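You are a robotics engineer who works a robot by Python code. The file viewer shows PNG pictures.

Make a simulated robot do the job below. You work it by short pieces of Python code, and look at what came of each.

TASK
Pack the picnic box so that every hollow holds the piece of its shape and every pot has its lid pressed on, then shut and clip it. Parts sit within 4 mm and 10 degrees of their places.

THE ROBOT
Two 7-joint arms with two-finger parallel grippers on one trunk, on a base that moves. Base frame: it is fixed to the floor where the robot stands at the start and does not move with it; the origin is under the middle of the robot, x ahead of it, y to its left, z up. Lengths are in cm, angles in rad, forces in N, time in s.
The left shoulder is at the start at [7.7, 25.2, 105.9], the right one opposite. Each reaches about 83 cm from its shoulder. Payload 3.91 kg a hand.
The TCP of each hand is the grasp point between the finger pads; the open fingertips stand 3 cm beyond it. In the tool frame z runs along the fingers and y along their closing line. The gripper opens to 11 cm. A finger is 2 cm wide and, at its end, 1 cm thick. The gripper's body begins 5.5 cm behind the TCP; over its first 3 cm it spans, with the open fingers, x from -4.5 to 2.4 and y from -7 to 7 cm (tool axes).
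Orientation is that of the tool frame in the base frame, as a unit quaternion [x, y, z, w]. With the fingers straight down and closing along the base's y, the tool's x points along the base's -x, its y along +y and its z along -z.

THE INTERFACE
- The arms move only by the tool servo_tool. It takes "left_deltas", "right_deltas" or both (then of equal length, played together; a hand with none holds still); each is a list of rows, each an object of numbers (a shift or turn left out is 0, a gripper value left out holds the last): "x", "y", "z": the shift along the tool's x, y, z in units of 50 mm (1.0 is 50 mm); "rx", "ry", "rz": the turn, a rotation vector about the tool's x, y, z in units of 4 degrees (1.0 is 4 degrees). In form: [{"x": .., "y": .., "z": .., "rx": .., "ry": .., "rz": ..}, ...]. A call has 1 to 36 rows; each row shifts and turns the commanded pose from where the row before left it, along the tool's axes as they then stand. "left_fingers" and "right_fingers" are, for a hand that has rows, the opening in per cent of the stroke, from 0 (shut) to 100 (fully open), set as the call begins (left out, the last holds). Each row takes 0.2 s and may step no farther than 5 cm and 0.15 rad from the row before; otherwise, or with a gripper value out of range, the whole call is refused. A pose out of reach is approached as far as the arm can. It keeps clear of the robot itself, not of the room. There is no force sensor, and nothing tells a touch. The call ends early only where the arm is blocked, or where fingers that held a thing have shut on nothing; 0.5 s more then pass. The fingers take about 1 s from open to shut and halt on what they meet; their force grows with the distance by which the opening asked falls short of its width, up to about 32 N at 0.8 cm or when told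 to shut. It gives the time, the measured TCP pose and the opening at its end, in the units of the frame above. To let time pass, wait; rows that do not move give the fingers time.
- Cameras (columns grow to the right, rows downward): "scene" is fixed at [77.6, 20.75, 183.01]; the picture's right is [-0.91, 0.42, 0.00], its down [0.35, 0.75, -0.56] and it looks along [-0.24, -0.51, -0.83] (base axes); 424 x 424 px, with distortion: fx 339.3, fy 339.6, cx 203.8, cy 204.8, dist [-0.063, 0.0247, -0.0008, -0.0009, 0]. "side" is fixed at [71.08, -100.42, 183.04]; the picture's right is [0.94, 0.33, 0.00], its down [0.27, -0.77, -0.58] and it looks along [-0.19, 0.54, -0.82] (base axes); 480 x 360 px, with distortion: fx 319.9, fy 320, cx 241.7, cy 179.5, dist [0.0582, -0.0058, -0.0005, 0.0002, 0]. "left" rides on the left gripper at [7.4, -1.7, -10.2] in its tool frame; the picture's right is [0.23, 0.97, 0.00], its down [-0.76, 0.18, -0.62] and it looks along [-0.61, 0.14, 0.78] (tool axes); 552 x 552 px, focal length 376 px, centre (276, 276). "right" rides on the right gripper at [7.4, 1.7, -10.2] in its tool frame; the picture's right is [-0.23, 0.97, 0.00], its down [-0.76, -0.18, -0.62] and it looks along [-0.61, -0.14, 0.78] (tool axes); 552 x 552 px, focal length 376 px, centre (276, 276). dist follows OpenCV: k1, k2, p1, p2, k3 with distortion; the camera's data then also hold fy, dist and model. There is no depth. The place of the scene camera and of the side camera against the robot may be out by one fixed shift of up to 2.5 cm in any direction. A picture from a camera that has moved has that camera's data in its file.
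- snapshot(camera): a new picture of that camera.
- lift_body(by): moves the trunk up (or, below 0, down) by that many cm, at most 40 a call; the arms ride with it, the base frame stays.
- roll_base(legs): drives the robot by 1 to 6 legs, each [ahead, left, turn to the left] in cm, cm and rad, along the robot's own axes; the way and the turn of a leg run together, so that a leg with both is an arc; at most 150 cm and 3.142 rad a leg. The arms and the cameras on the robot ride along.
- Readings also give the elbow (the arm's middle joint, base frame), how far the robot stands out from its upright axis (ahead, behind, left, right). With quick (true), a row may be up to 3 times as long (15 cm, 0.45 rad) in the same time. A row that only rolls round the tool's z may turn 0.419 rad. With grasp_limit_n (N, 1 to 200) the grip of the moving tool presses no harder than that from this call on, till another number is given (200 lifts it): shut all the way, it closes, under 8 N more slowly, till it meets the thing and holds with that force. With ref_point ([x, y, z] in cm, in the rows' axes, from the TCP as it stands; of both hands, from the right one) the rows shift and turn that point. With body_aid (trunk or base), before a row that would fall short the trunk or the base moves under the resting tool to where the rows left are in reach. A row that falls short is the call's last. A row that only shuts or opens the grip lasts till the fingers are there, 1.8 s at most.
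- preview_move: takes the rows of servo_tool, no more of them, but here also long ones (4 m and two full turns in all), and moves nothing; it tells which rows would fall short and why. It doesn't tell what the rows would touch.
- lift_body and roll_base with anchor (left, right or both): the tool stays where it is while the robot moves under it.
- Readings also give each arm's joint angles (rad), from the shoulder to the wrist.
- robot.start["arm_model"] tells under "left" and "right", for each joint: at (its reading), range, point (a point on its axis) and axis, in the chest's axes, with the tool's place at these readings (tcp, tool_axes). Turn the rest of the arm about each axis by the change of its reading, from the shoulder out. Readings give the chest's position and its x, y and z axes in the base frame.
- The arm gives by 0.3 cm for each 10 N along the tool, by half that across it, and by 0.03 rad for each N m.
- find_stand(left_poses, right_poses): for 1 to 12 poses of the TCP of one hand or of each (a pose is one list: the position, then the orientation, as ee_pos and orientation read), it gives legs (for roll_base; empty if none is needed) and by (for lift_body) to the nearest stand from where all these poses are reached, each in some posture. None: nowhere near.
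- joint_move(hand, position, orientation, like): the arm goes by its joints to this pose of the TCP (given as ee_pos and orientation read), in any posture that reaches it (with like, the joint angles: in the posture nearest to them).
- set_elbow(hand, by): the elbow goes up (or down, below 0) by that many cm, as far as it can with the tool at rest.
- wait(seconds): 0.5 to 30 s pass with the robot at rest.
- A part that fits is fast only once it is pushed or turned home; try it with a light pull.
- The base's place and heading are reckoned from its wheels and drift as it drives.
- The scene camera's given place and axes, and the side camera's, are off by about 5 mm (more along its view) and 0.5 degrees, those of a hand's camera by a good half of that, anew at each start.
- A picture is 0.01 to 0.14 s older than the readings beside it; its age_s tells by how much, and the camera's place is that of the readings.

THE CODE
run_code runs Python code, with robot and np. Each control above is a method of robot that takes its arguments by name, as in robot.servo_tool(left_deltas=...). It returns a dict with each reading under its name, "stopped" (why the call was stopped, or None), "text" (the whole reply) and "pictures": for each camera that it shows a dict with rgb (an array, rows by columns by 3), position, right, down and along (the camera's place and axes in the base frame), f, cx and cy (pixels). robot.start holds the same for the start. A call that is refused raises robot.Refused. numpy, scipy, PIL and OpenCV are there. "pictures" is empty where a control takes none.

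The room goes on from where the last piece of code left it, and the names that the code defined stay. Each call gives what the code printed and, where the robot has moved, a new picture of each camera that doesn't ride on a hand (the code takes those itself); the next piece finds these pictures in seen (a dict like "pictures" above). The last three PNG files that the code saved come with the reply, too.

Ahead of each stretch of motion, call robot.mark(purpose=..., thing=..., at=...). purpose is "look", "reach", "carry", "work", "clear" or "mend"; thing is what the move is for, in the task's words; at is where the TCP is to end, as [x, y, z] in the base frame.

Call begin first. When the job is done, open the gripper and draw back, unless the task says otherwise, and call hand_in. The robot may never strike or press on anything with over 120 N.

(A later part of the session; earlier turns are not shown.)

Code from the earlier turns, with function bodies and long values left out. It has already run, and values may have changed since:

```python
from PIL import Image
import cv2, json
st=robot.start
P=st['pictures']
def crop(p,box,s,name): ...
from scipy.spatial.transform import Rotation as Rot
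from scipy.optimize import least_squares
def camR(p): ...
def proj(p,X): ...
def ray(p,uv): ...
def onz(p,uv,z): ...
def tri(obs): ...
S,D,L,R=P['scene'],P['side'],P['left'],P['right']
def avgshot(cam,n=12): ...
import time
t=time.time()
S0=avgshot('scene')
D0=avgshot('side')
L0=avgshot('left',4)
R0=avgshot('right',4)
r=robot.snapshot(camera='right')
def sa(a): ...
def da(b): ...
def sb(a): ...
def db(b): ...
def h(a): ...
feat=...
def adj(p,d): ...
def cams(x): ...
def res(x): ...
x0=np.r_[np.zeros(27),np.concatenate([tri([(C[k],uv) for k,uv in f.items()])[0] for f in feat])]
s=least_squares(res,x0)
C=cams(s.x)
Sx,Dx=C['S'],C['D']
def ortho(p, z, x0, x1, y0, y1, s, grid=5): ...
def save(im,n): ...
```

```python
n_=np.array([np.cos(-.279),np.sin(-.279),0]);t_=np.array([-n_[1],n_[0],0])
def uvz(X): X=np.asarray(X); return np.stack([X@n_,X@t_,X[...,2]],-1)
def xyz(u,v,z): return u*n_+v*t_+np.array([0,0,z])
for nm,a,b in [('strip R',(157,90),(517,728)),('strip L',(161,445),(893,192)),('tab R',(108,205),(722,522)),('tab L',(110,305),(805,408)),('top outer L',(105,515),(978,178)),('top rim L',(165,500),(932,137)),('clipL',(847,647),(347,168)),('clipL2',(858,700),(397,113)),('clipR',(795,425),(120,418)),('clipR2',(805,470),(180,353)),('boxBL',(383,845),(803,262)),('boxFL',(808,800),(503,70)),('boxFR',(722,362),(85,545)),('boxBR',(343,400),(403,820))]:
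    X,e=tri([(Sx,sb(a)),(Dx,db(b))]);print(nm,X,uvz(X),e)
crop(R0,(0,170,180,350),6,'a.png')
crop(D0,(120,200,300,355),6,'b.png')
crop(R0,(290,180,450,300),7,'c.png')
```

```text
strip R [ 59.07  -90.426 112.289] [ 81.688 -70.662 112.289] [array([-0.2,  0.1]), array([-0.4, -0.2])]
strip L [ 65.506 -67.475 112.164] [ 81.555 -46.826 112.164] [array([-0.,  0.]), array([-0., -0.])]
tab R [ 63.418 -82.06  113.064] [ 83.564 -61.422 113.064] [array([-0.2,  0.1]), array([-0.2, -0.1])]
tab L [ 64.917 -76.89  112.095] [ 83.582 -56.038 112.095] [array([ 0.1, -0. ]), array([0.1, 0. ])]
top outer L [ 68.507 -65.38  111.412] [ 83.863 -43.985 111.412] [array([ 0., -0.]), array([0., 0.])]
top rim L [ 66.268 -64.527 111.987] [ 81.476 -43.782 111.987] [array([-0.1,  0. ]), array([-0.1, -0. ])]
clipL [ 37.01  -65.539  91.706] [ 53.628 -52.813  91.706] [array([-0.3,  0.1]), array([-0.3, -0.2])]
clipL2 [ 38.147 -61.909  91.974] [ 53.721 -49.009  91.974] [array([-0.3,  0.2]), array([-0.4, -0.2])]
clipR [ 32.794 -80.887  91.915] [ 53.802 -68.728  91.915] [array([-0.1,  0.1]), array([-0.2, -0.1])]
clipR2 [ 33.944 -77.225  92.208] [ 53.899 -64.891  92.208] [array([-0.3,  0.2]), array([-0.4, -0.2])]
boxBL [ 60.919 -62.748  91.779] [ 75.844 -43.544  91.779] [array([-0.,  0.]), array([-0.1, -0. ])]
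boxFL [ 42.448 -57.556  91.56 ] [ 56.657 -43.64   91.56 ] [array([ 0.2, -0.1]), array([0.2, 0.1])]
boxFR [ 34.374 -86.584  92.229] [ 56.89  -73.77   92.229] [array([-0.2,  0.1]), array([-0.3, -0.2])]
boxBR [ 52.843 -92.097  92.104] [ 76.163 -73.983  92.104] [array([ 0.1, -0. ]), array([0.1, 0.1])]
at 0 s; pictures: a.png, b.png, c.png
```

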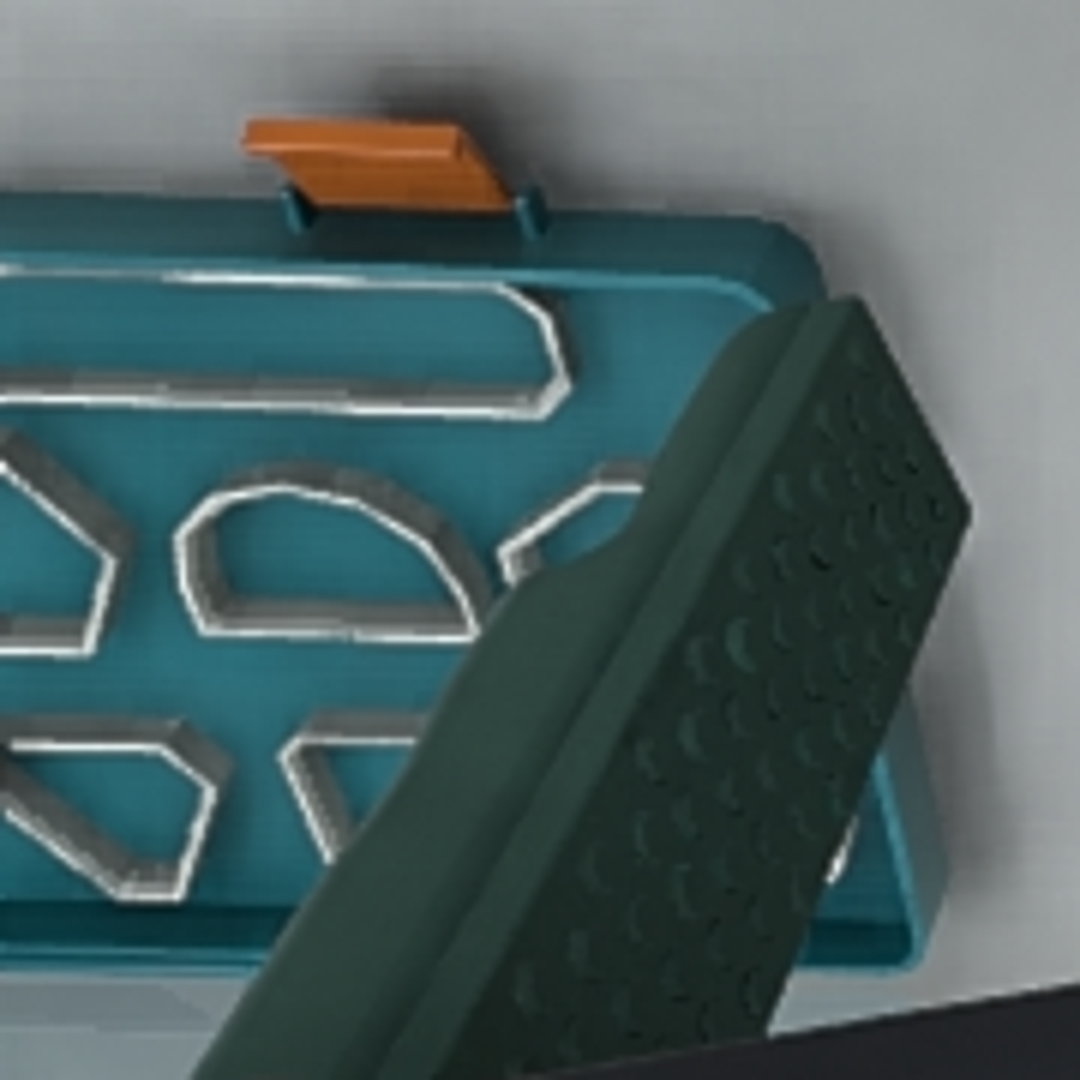

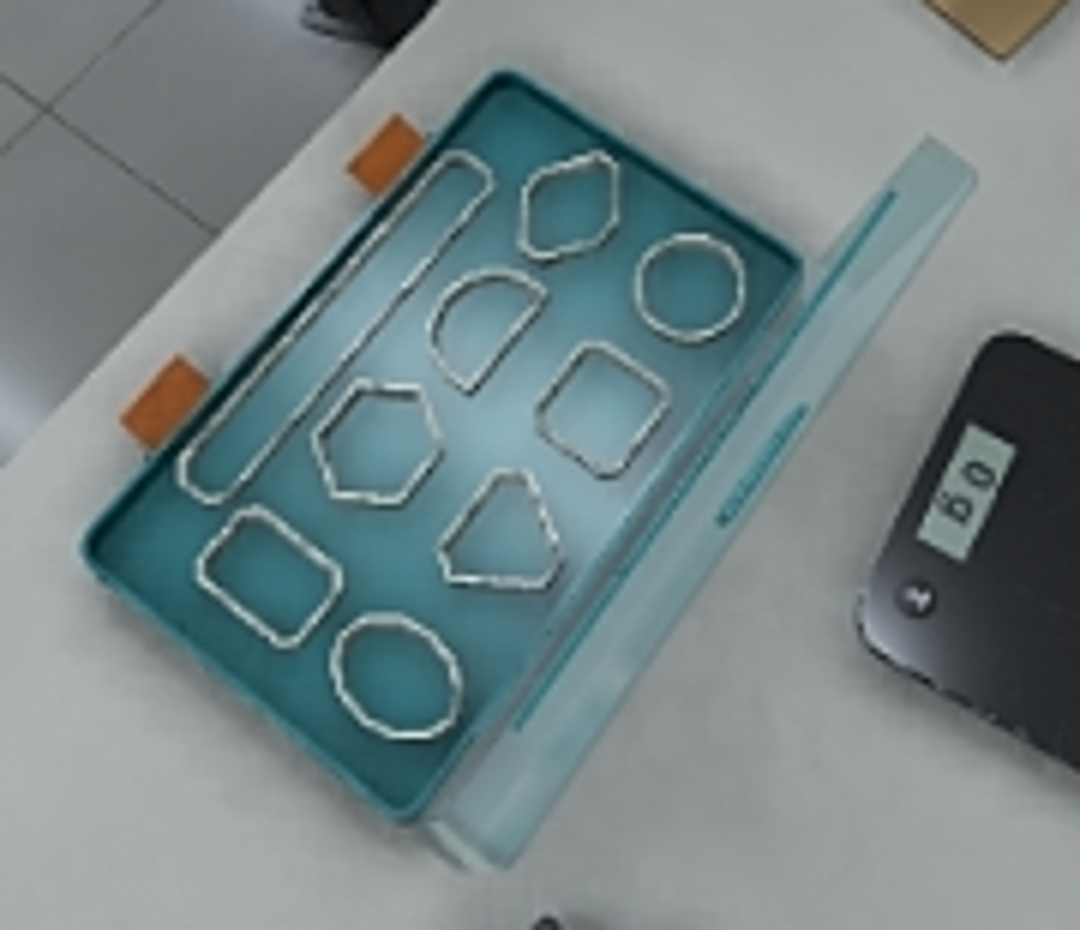

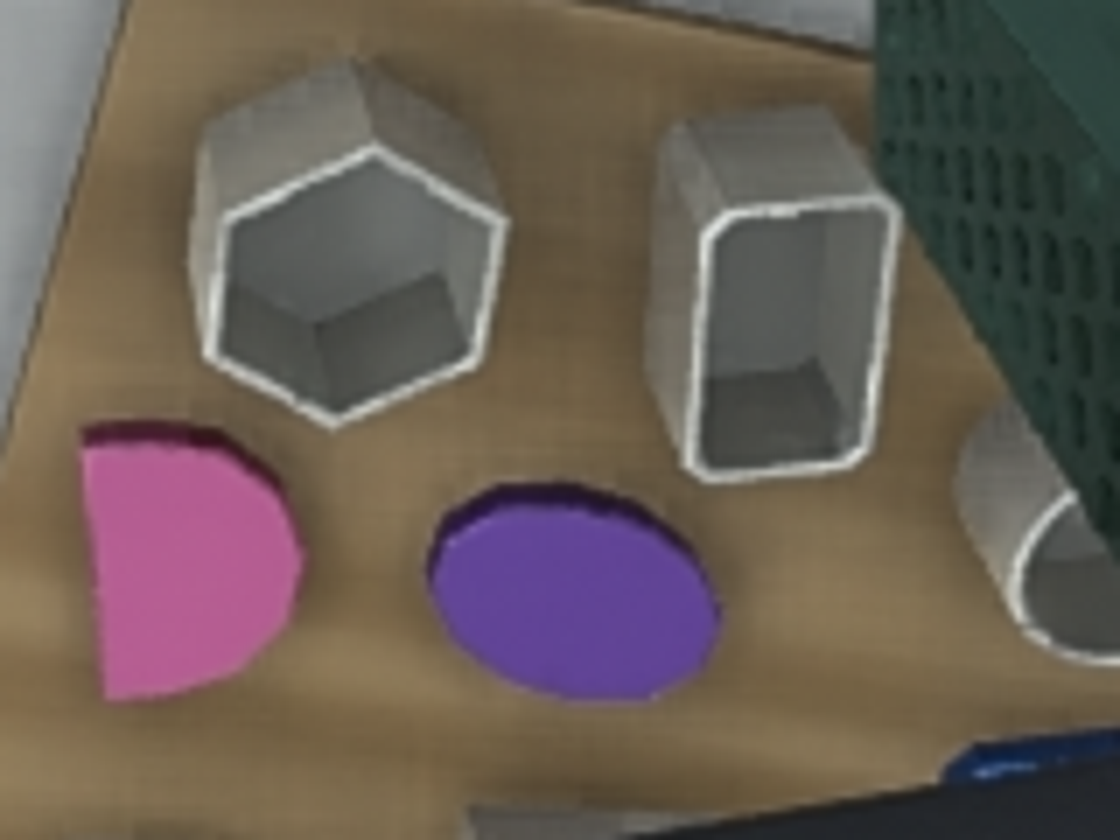

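```python
def Rdown(psi): return Rot.from_euler('z',psi,degrees=True)*Rot.from_quat([0,1,0,0])
def pose(X,psi): return list(map(float,X))+list(map(float,Rdown(psi).as_quat()))
key=[(81.4,21,93,20),(81.4,21,101,20),(72.6,23.6,93,20),(80.2,14.2,102,0),(55.1,-18.7,96,-16),(55.8,-11.2,96,0),(72,-69.8,96,-16),(72,-69.8,104,-16),(64.6,-55,96,74),(72,-62.4,96,-46)]
ps=[pose(xyz(u,v,z),a) for u,v,z,a in key]
for kw in [dict(right_poses=ps),dict(left_poses=ps),dict(right_poses=ps[2:])]:
    try:
        r=robot.find_stand(**kw);print(r['text'])
    except robot.Refused as e: print('ref',e)
r=robot.preview_move(right_deltas=[{'x':-3,'z':4}]);print(r)
r=robot.preview_move(right_deltas=[{'x':-3,'z':4},{'x':-6}]);print(r)
```

```text
legs: None
by: None
legs: None
by: None
legs: None
by: None
{'stopped': None, 'text': 'every row is in reach', 'every row is in reach': '', 'pictures': {}}
{'stopped': None, 'text': 'right hand would fall short: row 2 (row 2: joint 2 at its end (1 is at the shoulder); short by 10.9 cm and 0.0 rad; no clear posture reaches the last pose from here; it does with the base 20.0 cm ahead and 0.0 to the left; with body_aid the robot looks for a place from which the rows are in reach)', 'right hand would fall short': 'row 2 (row 2: joint 2 at its end (1 is at the shoulder); short by 10.9 cm and 0.0 rad; no clear posture reaches the last pose from here; it does with the base 20.0 cm ahead and 0.0 to the left; with body_aid the robot looks for a place from which the rows are in reach)', 'pictures': {}}
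at 0 s; pictures: scene, side
```

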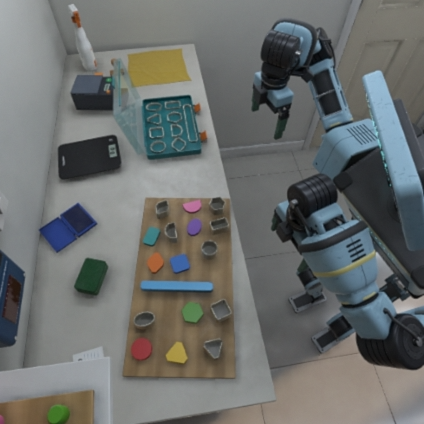

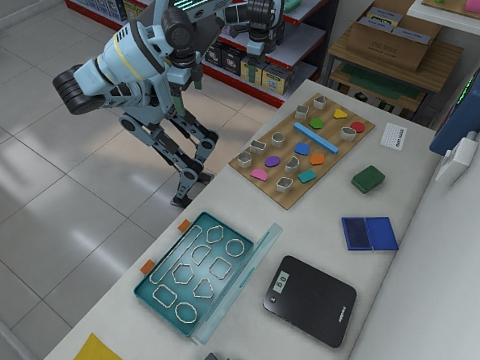

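```python
AM=robot.start['arm_model']
def fk(q,hand='right',full=False):
    m=AM[hand];Rm=np.eye(3);t=np.zeros(3);pts=[];ax=[]
    for i in range(7):
        p=np.array(m['point'][i]);a=np.array(m['axis'][i]);a=a/np.linalg.norm(a)
        pts.append(Rm@p+t);ax.append(Rm@a)
        Ri=cv2.Rodrigues(a*(q[i]-m['at'][i]))[0]
        t=t+Rm@(p-Ri@p);Rm=Rm@Ri
    X=Rm@np.array(m['tcp'])+t;T=Rm@np.array(m['tool_axes']).T
    return (X,T,np.array(pts),np.array(ax)) if full else (X,T)
for hnd in ['right','left']:
    X,T,pts,ax=fk(np.zeros(7),hnd,True);print(X,T,pts,ax,sep='\n')
jobs={'round':[(81.4,21),(59.9,-3.8),(71.9,-47.5)],'square':[(69,-1.2),(59.8,14.6),(72,-55)],'tri':[(72.6,23.6),(63.2,23.9),(72,-62.4)],'oval':[(63.3,-12.7),(80.2,14.2),(72,-69.8)],'diamond':[(76.1,-2.4),(72.6,-19.7),(64.6,-47.5)],'half':[(62.8,-20.5),(70.5,-11),(64.6,-55)],'hex':[(67.3,13.6),(55.1,-18.7),(64.6,-62.4)],'rect':[(76.6,-11.3),(55.8,-11.2),(64.6,-69.8)],'case':[(70.6,6),(58.7,-58.5)]}
for k,v in jobs.items():
    r=robot.find_stand(right_poses=[pose(xyz(a,b,z),0) for a,b in v for z in (94,102)]);print(k,r['text'].replace('\n',' '))
print('shelf',onz(Dx,[(30+150/4,28/4),(30+990/4,430/4)],0))
```

```text
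[  2.002 -25.207 -83.012]
[[-1.  0. -0.]
 [ 0.  1. -0.]
 [ 0. -0. -1.]]
[[  2.    -18.2     0.   ]
 [  2.    -25.2     0.   ]
 [  1.994 -25.201  -9.984]
 [  4.996 -25.201 -33.287]
 [  2.001 -25.194 -43.12 ]
 [  1.993 -25.201 -64.009]
 [  1.995 -25.202 -69.515]]
[[ 0. -1.  0.]
 [-1.  0.  0.]
 [-0. -0. -1.]
 [-0. -1.  0.]
 [-0.  0. -1.]
 [-0. -1.  0.]
 [-0. -0. -1.]]
[  1.987  25.203 -82.999]
[[-1. -0. -0.]
 [-0.  1. -0.]
 [ 0. -0. -1.]]
[[  2.     18.2     0.   ]
 [  2.     25.2     0.   ]
 [  1.998  25.2    -9.98 ]
 [  5.001  25.197 -33.277]
 [  1.996  25.199 -43.102]
 [  1.992  25.202 -63.996]
 [  1.991  25.203 -69.495]]
[[ 0. -1.  0.]
 [ 1.  0. -0.]
 [ 0.  0.  1.]
 [ 0. -1.  0.]
 [ 0.  0.  1.]
 [ 0. -1.  0.]
 [ 0.  0.  1.]]
round legs: [[22.5, -7.5, 0.0], [0.0, 0.0, 0.262]] by: -10.0
square legs: [[15.0, -7.5, 0.0]] by: 10.0
tri legs: [[22.5, -15.0, 0.0], [0.0, 0.0, 0.524]] by: 10.0
oval legs: [[15.0, -22.5, 0.0], [0.0, 0.0, 0.524]] by: 0.0
diamond legs: [[15.0, 0.0, 0.0]] by: 0.0
half legs: [[7.5, -7.5, 0.0]] by: 0.0
hex legs: [[15.0, -7.5, 0.0]] by: 10.0
rect legs: [[15.0, -15.0, 0.0]] by: 10.0
case legs: [[15.0, 0.0, 0.0]] by: 10.0
shelf [[-218.649  167.735    0.   ]
 [  32.612   96.616    0.   ]]
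at 0 s; pictures: scene, side
```

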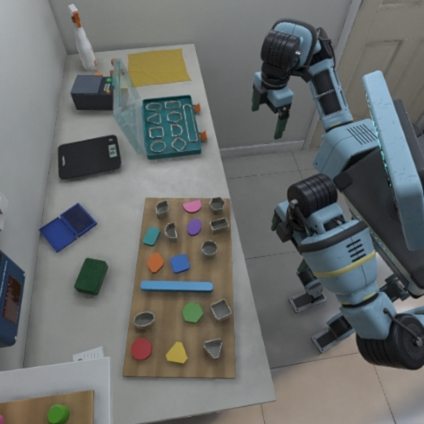

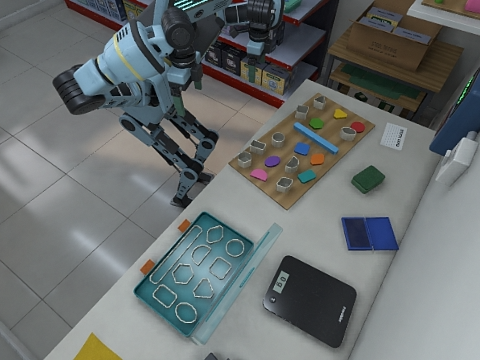

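```python
def rx(a): c,s=np.cos(a),np.sin(a);return np.array([[1,0,0],[0,c,-s],[0,s,c]])
def ry(a): c,s=np.cos(a),np.sin(a);return np.array([[c,0,s],[0,1,0],[-s,0,c]])
def rz(a): c,s=np.cos(a),np.sin(a);return np.array([[c,-s,0],[s,c,0],[0,0,1]])
T0=np.diag([-1.,1,-1]);RNG=np.array(AM['right']['range'])
wrap=lambda a:(a+np.pi)%(2*np.pi)-np.pi
E1=np.array([3,0,-33.29]);E2=np.array([-3,0,-30.72]);l1=np.linalg.norm(E1);l2=np.linalg.norm(E2)
MY=np.diag([1.,-1,1])
def ikall(X,T,cp,cR,hand='right',n=72):
    # returns list of (swivel, q, elbow world)
    Xc=cR.T@(np.array(X)-cp);Tc=cR.T@T
    if hand=='left': Xc=MY@Xc;Tc=MY@Tc@MY
    Sh=np.array([2,-25.2,0]);W=Xc-19*Tc[:,2]-Sh;d=np.linalg.norm(W)
    cb=(d*d-l1*l1-l2*l2)/(2*l1*l2)
    if abs(cb)>1: return []
    q4=np.arccos(cb)+np.arctan(3/33.29)+np.arctan(3/30.72)
    w0=E1+ry(-q4)@E2; a0=w0/d; b0=E1-a0*(E1@a0); b0/=np.linalg.norm(b0); F0=np.c_[a0,b0,np.cross(a0,b0)]
    a=W/d; up=cR[2].copy(); up=up-a*(up@a); up/=np.linalg.norm(up); out=np.cross(a,up)
    o=[]
    for sw in (np.arange(n)*360/n-180 if np.isscalar(n) else n):
        b=up*np.cos(np.radians(sw))+out*np.sin(np.radians(sw)); R3=np.c_[a,b,np.cross(a,b)]@F0.T
        e=-Rot.from_matrix(R3).as_euler('YXZ')
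        Rw=(R3@ry(-q4)).T@Tc@T0; w=-Rot.from_matrix(Rw).as_euler('ZYZ')
        el=Sh+R3@E1
        if hand=='left': el=MY@el
        for ee in (e,wrap(np.array([e[0]+np.pi,np.pi-e[1],e[2]+np.pi]))):
            for ww in (w,wrap(np.array([w[0]+np.pi,-w[1],w[2]+np.pi]))):
                q=np.r_[ee,q4,ww]
                if np.all(q>RNG[:,0]-.005) and np.all(q<RNG[:,1]+.005): o.append((sw,q,cp+cR@el))
    return o
cp0=np.array(st['chest position']);cR0=np.array(st['chest axes']).T
for hnd in ['right','left']:
    o=ikall(st[hnd+'_ee_pos'],T0,cp0,cR0,hnd,720); b=min(o,key=lambda s:np.abs(s[1]-st[hnd+'_joint angles']).sum());print(b)
def chest(x,y,hd,z=117,pitch=.38,cx=4.3):
    return np.array([x,y,0])+rz(hd)@np.array([cx,0,z]), rz(hd)@ry(pitch)
def show(X,psi,cp,cR,hand='right'):
    o=ikall(X,Rdown(psi).as_matrix(),cp,cR,hand);s=''
    for br in (0,1):
        for wb in (0,1):
            g=[k for k in o if (k[1][1]>np.pi/2)==br and (k[1][5]>0)==wb]
            if g: s+=' | %s%s sw %d..%d q5 %.1f..%.1f q7 %.1f..%.1f q4 %.2f'%('NF'[br],'-+'[wb],g[0][0],g[-1][0],g[0][1][4],g[-1][1][4],g[0][1][6],g[-1][1][6],g[0][1][3])
    return s
cp,cR=chest(21,-6,0.1)
print(uvz(cp+cR@np.array([2,-25.2,0])))
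for k,v in jobs.items():
    for a,b in v: print(k,a,b,show(xyz(a,b,96),0,cp,cR))
```

```text
(np.float64(83.0), array([ 0.64 ,  2.171,  0.647,  1.841, -0.725,  1.966, -2.506]), array([  8.635, -51.765, 126.238]))
(np.float64(97.0), array([ 2.447, -0.01 , -1.159,  1.403,  1.836, -2.009,  1.538]), array([ 39.057,  22.012, 117.123]))
[ 36.884 -21.118 116.258]
round 81.4 21  | N- sw -180..175 q5 -0.0..0.1 q7 0.5..0.5 q4 0.80 | N+ sw 30..165 q5 -0.6..-2.9 q7 -2.4..-2.5 q4 0.80
round 59.9 -3.8  | N- sw 40..115 q5 1.8..1.4 q7 1.6..1.6 q4 2.40 | N+ sw 40..115 q5 -1.3..-1.7 q7 -1.6..-1.5 q4 2.40 | F- sw 50..85 q5 1.8..1.6 q7 1.6..1.7 q4 2.40 | F+ sw 50..85 q5 -1.4..-1.6 q7 -1.5..-1.5 q4 2.40
round 71.9 -47.5  | N- sw -120..120 q5 -1.2..1.2 q7 -1.8..-0.0 q4 1.83 | N+ sw -120..-10 q5 1.9..0.3 q7 1.3..2.0 q4 1.83 | F- sw 10..115 q5 2.8..1.3 q7 -0.7..-0.0 q4 1.83 | F+ sw 0..40 q5 0.0..-1.0 q7 2.2..3.0 q4 1.83
square 69 -1.2  | N- sw 40..115 q5 2.0..1.3 q7 1.2..1.3 q4 2.07 | N+ sw 40..115 q5 -1.1..-1.8 q7 -1.9..-1.8 q4 2.07 | F- sw 55..85 q5 1.8..1.6 q7 1.3..1.4 q4 2.07 | F+ sw 55..85 q5 -1.3..-1.6 q7 -1.8..-1.8 q4 2.07
square 59.8 14.6  | N- sw 10..120 q5 2.8..1.2 q7 1.0..1.6 q4 1.89 | N+ sw 10..120 q5 -0.3..-1.9 q7 -2.1..-1.5 q4 1.89
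square 72 -55  | N- sw -125..125 q5 -1.1..1.1 q7 -1.8..-0.3 q4 1.61 | N+ sw -125..125 q5 2.0..-2.0 q7 1.4..2.8 q4 1.61 | F- sw -25..120 q5 -2.5..1.2 q7 -1.5..-0.3 q4 1.61 | F+ sw -25..120 q5 0.6..-2.0 q7 1.6..2.9 q4 1.61
tri 72.6 23.6  | N- sw 25..140 q5 2.6..0.8 q7 0.9..1.0 q4 1.13 | N+ sw 25..140 q5 -0.5..-2.4 q7 -2.2..-2.1 q4 1.13
tri 63.2 23.9  | N- sw 15..130 q5 2.8..1.0 q7 1.0..1.4 q4 1.44 | N+ sw 15..130 q5 -0.4..-2.1 q7 -2.1..-1.8 q4 1.44
tri 72 -62.4  | N- sw -130..130 q5 -1.0..1.0 q7 -1.7..-0.6 q4 1.32 | N+ sw -130..130 q5 2.2..-2.2 q7 1.4..2.6 q4 1.32 | F- sw -85..120 q5 -1.6..1.1 q7 -1.8..-0.5 q4 1.32 | F+ sw -85..120 q5 1.5..-2.0 q7 1.3..2.6 q4 1.32
oval 63.3 -12.7  | N- sw 65..115 q5 1.6..1.4 q7 1.3..1.3 q4 2.44 | N+ sw 65..115 q5 -1.5..-1.7 q7 -1.8..-1.9 q4 2.44 | F- sw 35..85 q5 1.9..1.5 q7 1.2..1.3 q4 2.44 | F+ sw 35..85 q5 -1.3..-1.6 q7 -1.9..-1.8 q4 2.44
oval 80.2 14.2  | N- sw 30..135 q5 2.5..0.9 q7 0.8..0.9 q4 1.22 | N+ sw 30..135 q5 -0.6..-2.3 q7 -2.4..-2.3 q4 1.22
oval 72 -69.8  | N- sw -165..165 q5 -0.3..0.3 q7 -1.4..-1.1 q4 0.92 | N+ sw -165..165 q5 2.9..-2.9 q7 1.8..2.0 q4 0.92 | F- sw -80..115 q5 -1.7..1.2 q7 -1.7..-0.8 q4 0.92 | F+ sw -80..115 q5 1.4..-2.0 q7 1.4..2.4 q4 0.92
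diamond 76.1 -2.4  | N- sw 45..120 q5 2.1..1.2 q7 1.0..1.1 q4 1.85 | N+ sw 45..120 q5 -1.1..-1.9 q7 -2.2..-2.1 q4 1.85 | F- sw 50..85 q5 2.0..1.6 q7 1.0..1.1 q4 1.85 | F+ sw 50..85 q5 -1.2..-1.5 q7 -2.1..-2.0 q4 1.85
diamond 72.6 -19.7  | N- sw -45..115 q5 -1.9..1.3 q7 -1.3..0.8 q4 2.15 | N+ sw -45..115 q5 1.2..-1.8 q7 1.9..-2.3 q4 2.15 | F- sw 30..85 q5 2.2..1.6 q7 0.6..0.9 q4 2.15 | F+ sw 30..85 q5 -1.0..-1.6 q7 -2.5..-2.2 q4 2.15
diamond 64.6 -47.5  | N- sw -120..120 q5 -1.3..1.3 q7 -2.0..-0.0 q4 2.06 | N+ sw -120..-20 q5 1.9..0.7 q7 1.1..1.5 q4 2.06 | F- sw 10..120 q5 2.8..1.3 q7 -0.7..-0.0 q4 2.06 | F+ sw 5..35 q5 -0.2..-1.0 q7 2.3..3.0 q4 2.06
half 62.8 -20.5  | N- sw -35..115 q5 -1.8..1.4 q7 -1.5..1.0 q4 2.50 | N+ sw -35..115 q5 1.3..-1.7 q7 1.6..-2.1 q4 2.50 | F- sw 30..85 q5 1.9..1.5 q7 1.0..1.1 q4 2.50 | F+ sw 30..85 q5 -1.3..-1.6 q7 -2.2..-2.0 q4 2.50
half 70.5 -11  | N- sw 60..115 q5 1.8..1.3 q7 1.1..1.1 q4 2.18 | N+ sw 60..115 q5 -1.4..-1.8 q7 -2.0..-2.0 q4 2.18 | F- sw 40..85 q5 2.0..1.6 q7 1.0..1.2 q4 2.18 | F+ sw 40..85 q5 -1.2..-1.6 q7 -2.1..-2.0 q4 2.18
half 64.6 -55  | N- sw -120..120 q5 -1.2..1.2 q7 -2.0..-0.3 q4 1.83 | N+ sw -120..120 q5 1.9..-1.9 q7 1.1..2.9 q4 1.83 | F- sw -20..120 q5 -2.6..1.2 q7 -1.6..-0.3 q4 1.83 | F+ sw -20..120 q5 0.6..-1.9 q7 1.5..2.9 q4 1.83
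hex 67.3 13.6  | N- sw 25..120 q5 2.5..1.2 q7 1.1..1.4 q4 1.73 | N+ sw 25..120 q5 -0.7..-1.9 q7 -2.1..-1.7 q4 1.73
hex 55.1 -18.7 
hex 64.6 -62.4  | N- sw -125..125 q5 -1.1..1.1 q7 -2.0..-0.5 q4 1.56 | N+ sw -125..125 q5 2.0..-2.0 q7 1.2..2.6 q4 1.56 | F- sw -85..125 q5 -1.6..1.1 q7 -2.1..-0.5 q4 1.56 | F+ sw -85..125 q5 1.5..-2.0 q7 1.1..2.6 q4 1.56
rect 76.6 -11.3  | N- sw 55..120 q5 1.9..1.3 q7 0.9..0.9 q4 1.95 | N+ sw 55..120 q5 -1.3..-1.9 q7 -2.2..-2.2 q4 1.95 | F- sw 40..85 q5 2.1..1.6 q7 0.8..1.0 q4 1.95 | F+ sw 40..85 q5 -1.0..-1.6 q7 -2.3..-2.2 q4 1.95
rect 55.8 -11.2 
rect 64.6 -69.8  | N- sw -135..135 q5 -0.9..0.9 q7 -1.8..-0.9 q4 1.21 | N+ sw -135..135 q5 2.3..-2.3 q7 1.3..2.3 q4 1.21 | F- sw -85..135 q5 -1.6..0.9 q7 -2.0..-0.9 q4 1.21 | F+ sw -85..135 q5 1.5..-2.3 q7 1.2..2.3 q4 1.21
case 70.6 6  | N- sw 35..120 q5 2.2..1.2 q7 1.1..1.3 q4 1.85 | N+ sw 35..120 q5 -0.9..-1.9 q7 -2.0..-1.8 q4 1.85 | F- sw 85..85 q5 1.6..1.6 q7 1.4..1.4 q4 1.85 | F+ sw 85..85 q5 -1.5..-1.5 q7 -1.8..-1.8 q4 1.85
case 58.7 -58.5  | N- sw -120..120 q5 -1.2..1.2 q7 -2.2..-0.4 q4 1.85 | N+ sw -120..120 q5 1.9..-1.9 q7 0.9..2.7 q4 1.85 | F- sw -60..120 q5 -1.9..1.2 q7 -2.2..-0.4 q4 1.85 | F+ sw -60..120 q5 1.3..-1.9 q7 0.9..2.7 q4 1.85
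at 0 s; pictures: none, as the robot has not moved
```

```python
def orthouv(p,z,u0,u1,v0,v1,s,grid=2,O=np.zeros(2),ang=-.279):
    us=u1-(np.arange(int((u1-u0)*s))+.5)/s; vs=v1-(np.arange(int((v1-v0)*s))+.5)/s
    V,U=np.meshgrid(vs,us); X=np.c_[U.ravel(),V.ravel(),np.full(U.size,z)]@rz(ang).T+np.r_[O,0]
    uv=proj(p,X).astype(np.float32)-.5
    uv[(X-p['position'])@p['along']<1]=-10
    im=np.ascontiguousarray(cv2.remap(p['rgb'],uv[:,0].reshape(U.shape),uv[:,1].reshape(U.shape),cv2.INTER_CUBIC))
    if grid:
        ov=im.copy()
        for x in np.arange(np.ceil(u0/grid)*grid,u1,grid):
            v=int((u1-x)*s); cv2.line(ov,(0,v),(im.shape[1],v),(255,255,0),1)
            for I in (im,ov): cv2.putText(I,'%g'%x,(2,v-2),0,.45,(255,0,0),1)
        for y in np.arange(np.ceil(v0/grid)*grid,v1,grid):
            u=int((v1-y)*s); cv2.line(ov,(u,0),(u,im.shape[0]),(255,255,0),1)
            for I in (im,ov): cv2.putText(I,'%g'%y,(u+2,12),0,.45,(255,0,0),1)
        im=cv2.addWeighted(im,.8,ov,.2,0)
    return im
Rx=C['R']
save(orthouv(Dx,91,52,78,-76,-41,32),'a.png')
save(orthouv(Rx,91,52,78,-76,-41,32),'b.png')
save(np.vstack([ortho(Sx,90.8,50,90,-45,12,18),ortho(Sx,93.5,43,86,-45,12,18)]),'c.png')
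ra=lambda a:(a[0]/6,170+a[1]/6)
for nm,a,zs in [('wall top',(650,275),[91.6,92,92.4]),('wall bottom',(700,214),[89.4,89.7,90]),('ring near top',(400,283),[90.8,91,91.2]),('ring far top',(400,410),[90.8,91,91.2]),('ring far bottom',(400,385),[89.8,90,90.2]),('back wall top',(600,965),[91.6,92,92.4]),('back wall floor',(300,905),[89.8,90,90.2])]:
    print(nm,[uvz(onz(Rx,ra(a),z)[0]).round(2) for z in zs])
print('case',tri([(Sx,sa((153,498))),(Dx,da((705,487)))]),tri([(Sx,sa((516,506))),(Dx,da((450,320)))]))
```

```text
wall top [array([ 56.75, -46.13,  91.6 ]), array([ 56.51, -45.94,  92.  ]), array([ 56.28, -45.75,  92.4 ])]
wall bottom [array([ 56.54, -45.81,  89.4 ]), array([ 56.38, -45.68,  89.7 ]), array([ 56.21, -45.55,  90.  ])]
ring near top [array([ 57.63, -51.63,  90.8 ]), array([ 57.51, -51.51,  91.  ]), array([ 57.39, -51.39,  91.2 ])]
ring far top [array([ 60.74, -52.55,  90.8 ]), array([ 60.6 , -52.43,  91.  ]), array([ 60.47, -52.3 ,  91.2 ])]
ring far bottom [array([ 60.76, -52.98,  89.8 ]), array([ 60.63, -52.86,  90.  ]), array([ 60.5 , -52.74,  90.2 ])]
back wall top [array([ 76.88, -51.97,  91.6 ]), array([ 76.45, -51.72,  92.  ]), array([ 76.01, -51.47,  92.4 ])]
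back wall floor [array([ 76.92, -60.3 ,  89.8 ]), array([ 76.71, -60.14,  90.  ]), array([ 76.5 , -59.98,  90.2 ])]
case (array([ 78.512, -18.275,  91.737]), [array([ 0.2, -0.1]), array([0.1, 0. ])]) (array([60.437, -9.553, 91.693]), [array([-0.2,  0.1]), array([-0.1, -0. ])])
at 0 s; pictures: a.png, b.png, c.png
```

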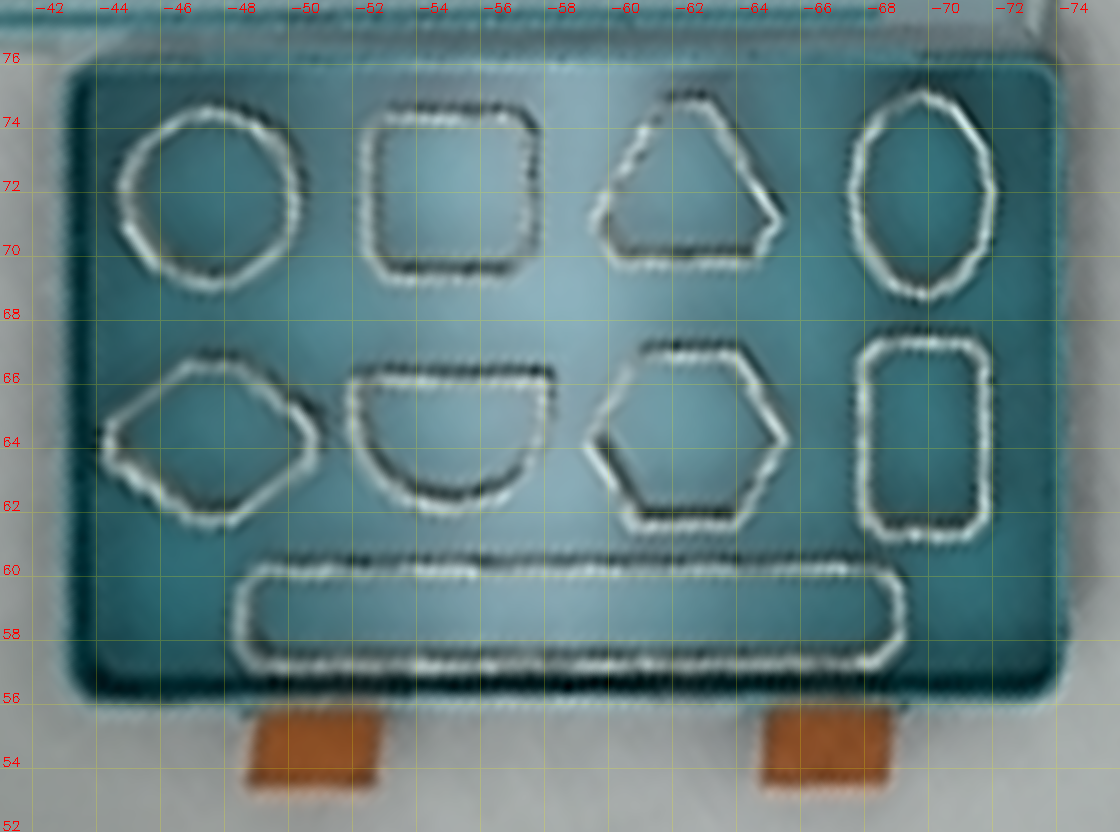

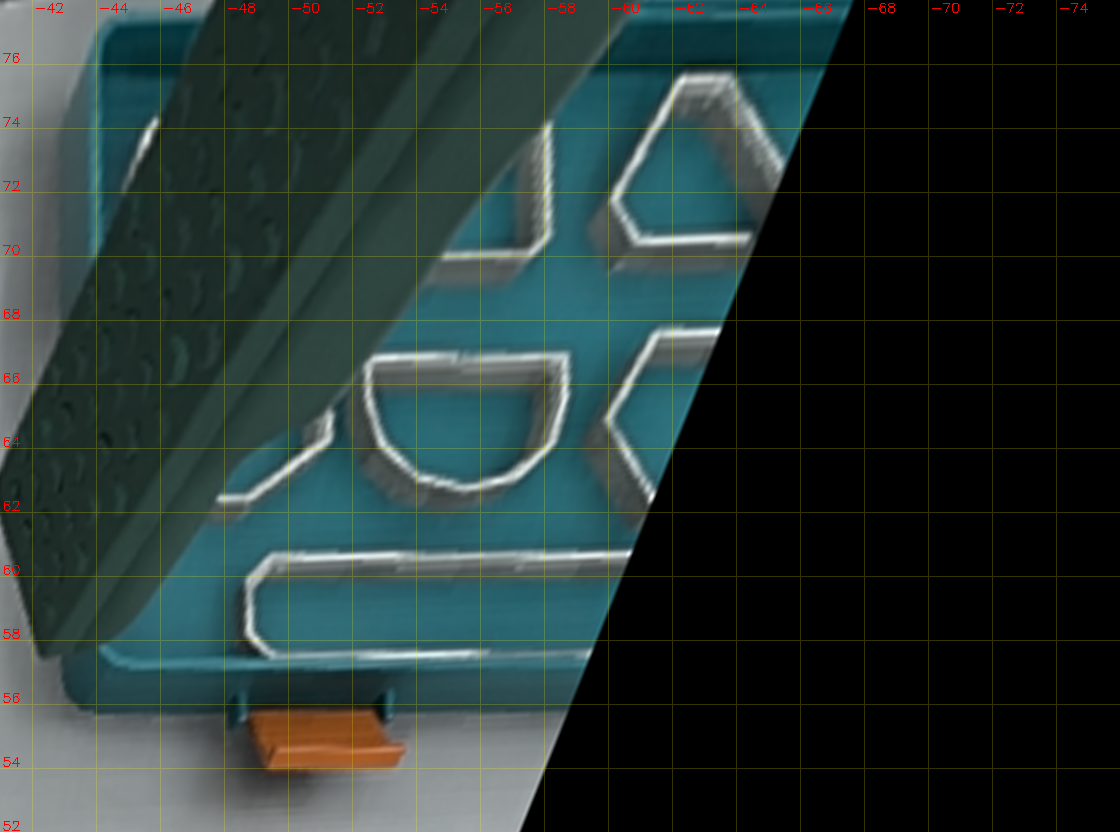

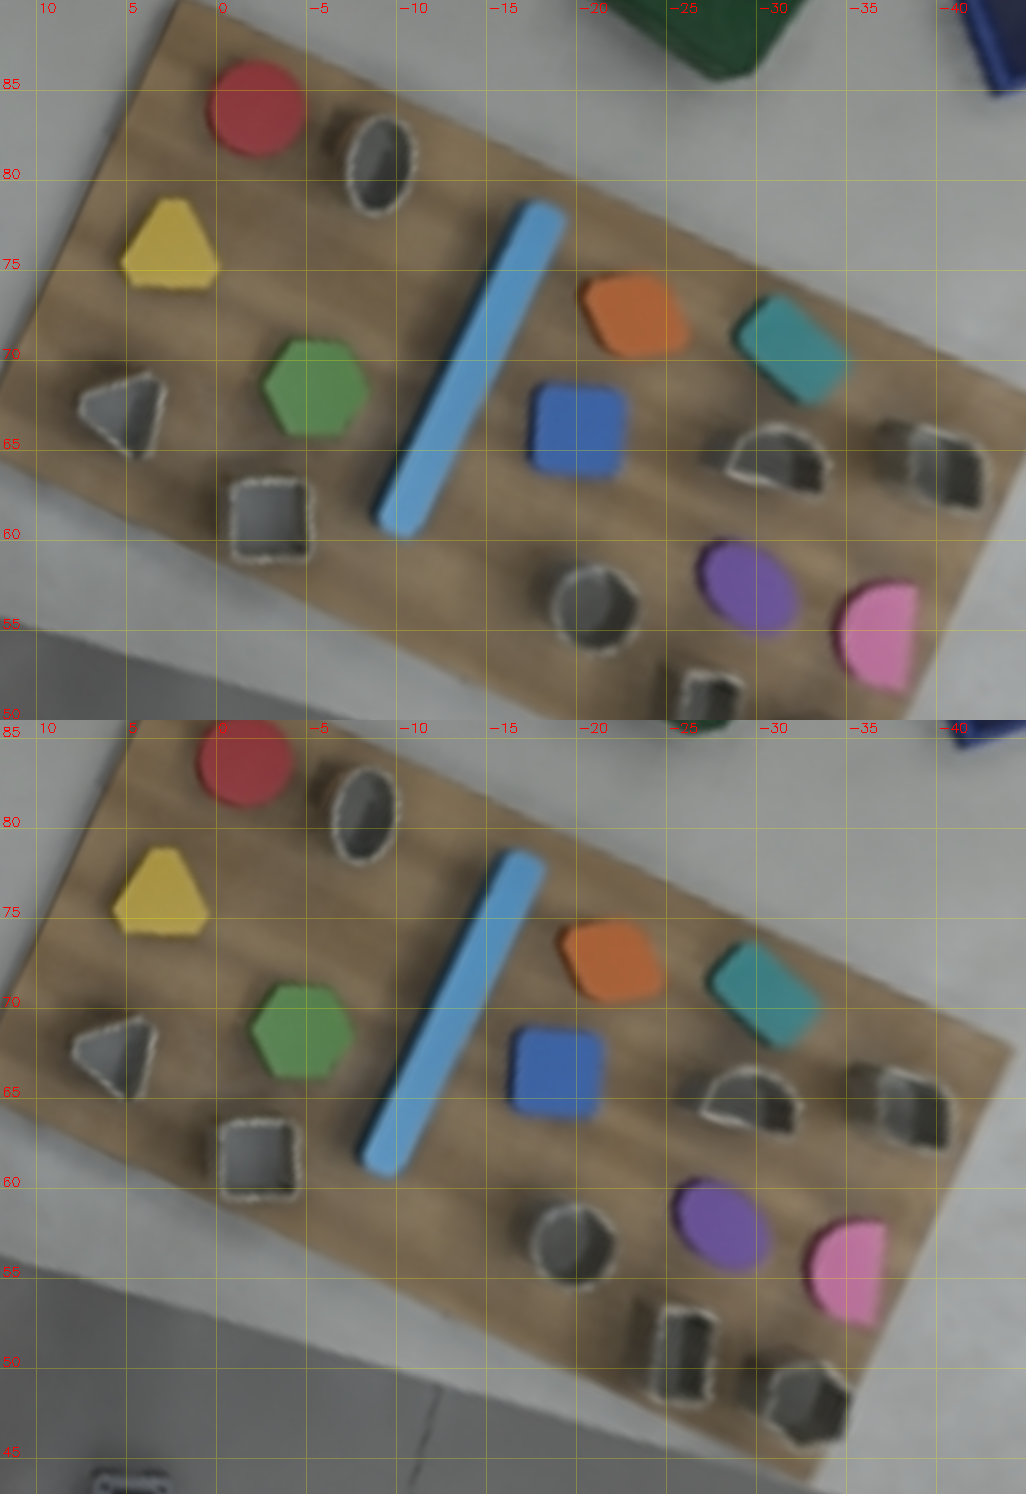

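```python
def stand_for(u,v,hd):
    sh=xyz(u,v,0); b=sh-rz(hd)@np.array([6.2,25.2,0]); return b[0],b[1],hd
for (u,v),names in [((26.5,-25),['square','diamond','half','hex','rect','case']),((36.5,-21.5),['round','tri','oval'])]:
    b=stand_for(u,v,-.56);cp,cR=chest(*b);print(b,uvz(np.r_[b[:2],0]),'knee',uvz(np.r_[b[:2],0]+rz(b[2])@np.array([16,16,0])))
    for k in names:
        for a,bb in jobs[k]: print(k,a,bb,show(xyz(a,bb,96),-16,cp,cR,'left').split('| N+')[0])
crop(L0,(0,130,180,310),6,'a.png');crop(L0,(372,200,552,380),6,'b.png');crop(L0,(140,240,320,340),6,'c.png')
```

```text
(np.float64(-0.04845544887528419), np.float64(-49.38871026543492), -0.56) [ 13.555 -47.492   0.   ] knee [ 33.364 -36.557   0.   ]
square 69 -1.2  | N- sw -125..125 q5 -1.1..1.1 q7 -1.2..0.2 q4 1.61 
square 59.8 14.6  | N- sw -130..130 q5 -1.0..1.0 q7 -1.5..-0.2 q4 1.46 
square 72 -55  | N- sw 30..135 q5 2.5..0.9 q7 1.0..1.1 q4 1.30 
diamond 76.1 -2.4  | N- sw -135..135 q5 -0.9..0.9 q7 -0.9..0.1 q4 1.30 
diamond 72.6 -19.7  | N- sw -120..120 q5 -1.2..1.2 q7 -0.9..0.7 q4 1.72 
diamond 64.6 -47.5  | N- sw 35..120 q5 2.2..1.2 q7 1.2..1.4 q4 1.81 
half 62.8 -20.5  | N- sw -50..115 q5 -1.9..1.3 q7 -1.2..0.9 q4 2.12 
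half 70.5 -11  | N- sw -120..120 q5 -1.2..1.2 q7 -1.1..0.5 q4 1.73 
half 64.6 -55  | N- sw 30..125 q5 2.4..1.1 q7 1.2..1.4 q4 1.62 
hex 67.3 13.6  | N- sw -135..135 q5 -0.9..0.9 q7 -1.2..-0.3 q4 1.20 
hex 55.1 -18.7  | N- sw -50..115 q5 -1.8..1.4 q7 -1.4..1.0 q4 2.38 
hex 64.6 -62.4  | N- sw 25..130 q5 2.6..1.0 q7 1.1..1.4 q4 1.37 
rect 76.6 -11.3  | N- sw -130..130 q5 -1.0..1.0 q7 -0.9..0.4 q4 1.45 
rect 55.8 -11.2  | N- sw -115..115 q5 -1.4..1.4 q7 -1.6..0.7 q4 2.27 
rect 64.6 -69.8  | N- sw 25..150 q5 2.6..0.6 q7 1.1..1.1 q4 1.02 
case 70.6 6  | N- sw -130..130 q5 -1.0..1.0 q7 -1.2..-0.0 q4 1.34 
case 58.7 -58.5  | N- sw 20..120 q5 2.6..1.2 q7 1.2..1.6 q4 1.71 
(np.float64(10.528738277859265), np.float64(-48.777995219667), -0.56) [ 23.555 -43.992   0.   ] knee [ 43.364 -33.057   0.   ]
round 81.4 21  | N- sw -180..175 q5 0.0..0.1 q7 -0.8..-0.7 q4 0.74 
round 59.9 -3.8  | N- sw -115..115 q5 -1.4..1.4 q7 -1.9..0.6 q4 2.38 
round 71.9 -47.5  | N- sw 30..120 q5 2.3..1.2 q7 1.3..1.5 q4 1.82 
tri 72.6 23.6  | N- sw -145..145 q5 -0.7..0.7 q7 -1.2..-0.5 q4 1.09 
tri 63.2 23.9  | N- sw -130..130 q5 -1.0..1.0 q7 -1.6..-0.4 q4 1.41 
tri 72 -62.4  | N- sw 20..130 q5 2.7..1.0 q7 1.1..1.4 q4 1.32 
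oval 63.3 -12.7  | N- sw -60..115 q5 -1.7..1.4 q7 -1.6..0.9 q4 2.42 
oval 80.2 14.2  | N- sw -140..140 q5 -0.8..0.8 q7 -1.1..-0.3 q4 1.19 
oval 72 -69.8  | N- sw 30..150 q5 2.6..0.6 q7 1.2..1.2 q4 0.92
at 0 s; pictures: a.png, b.png, c.png
```

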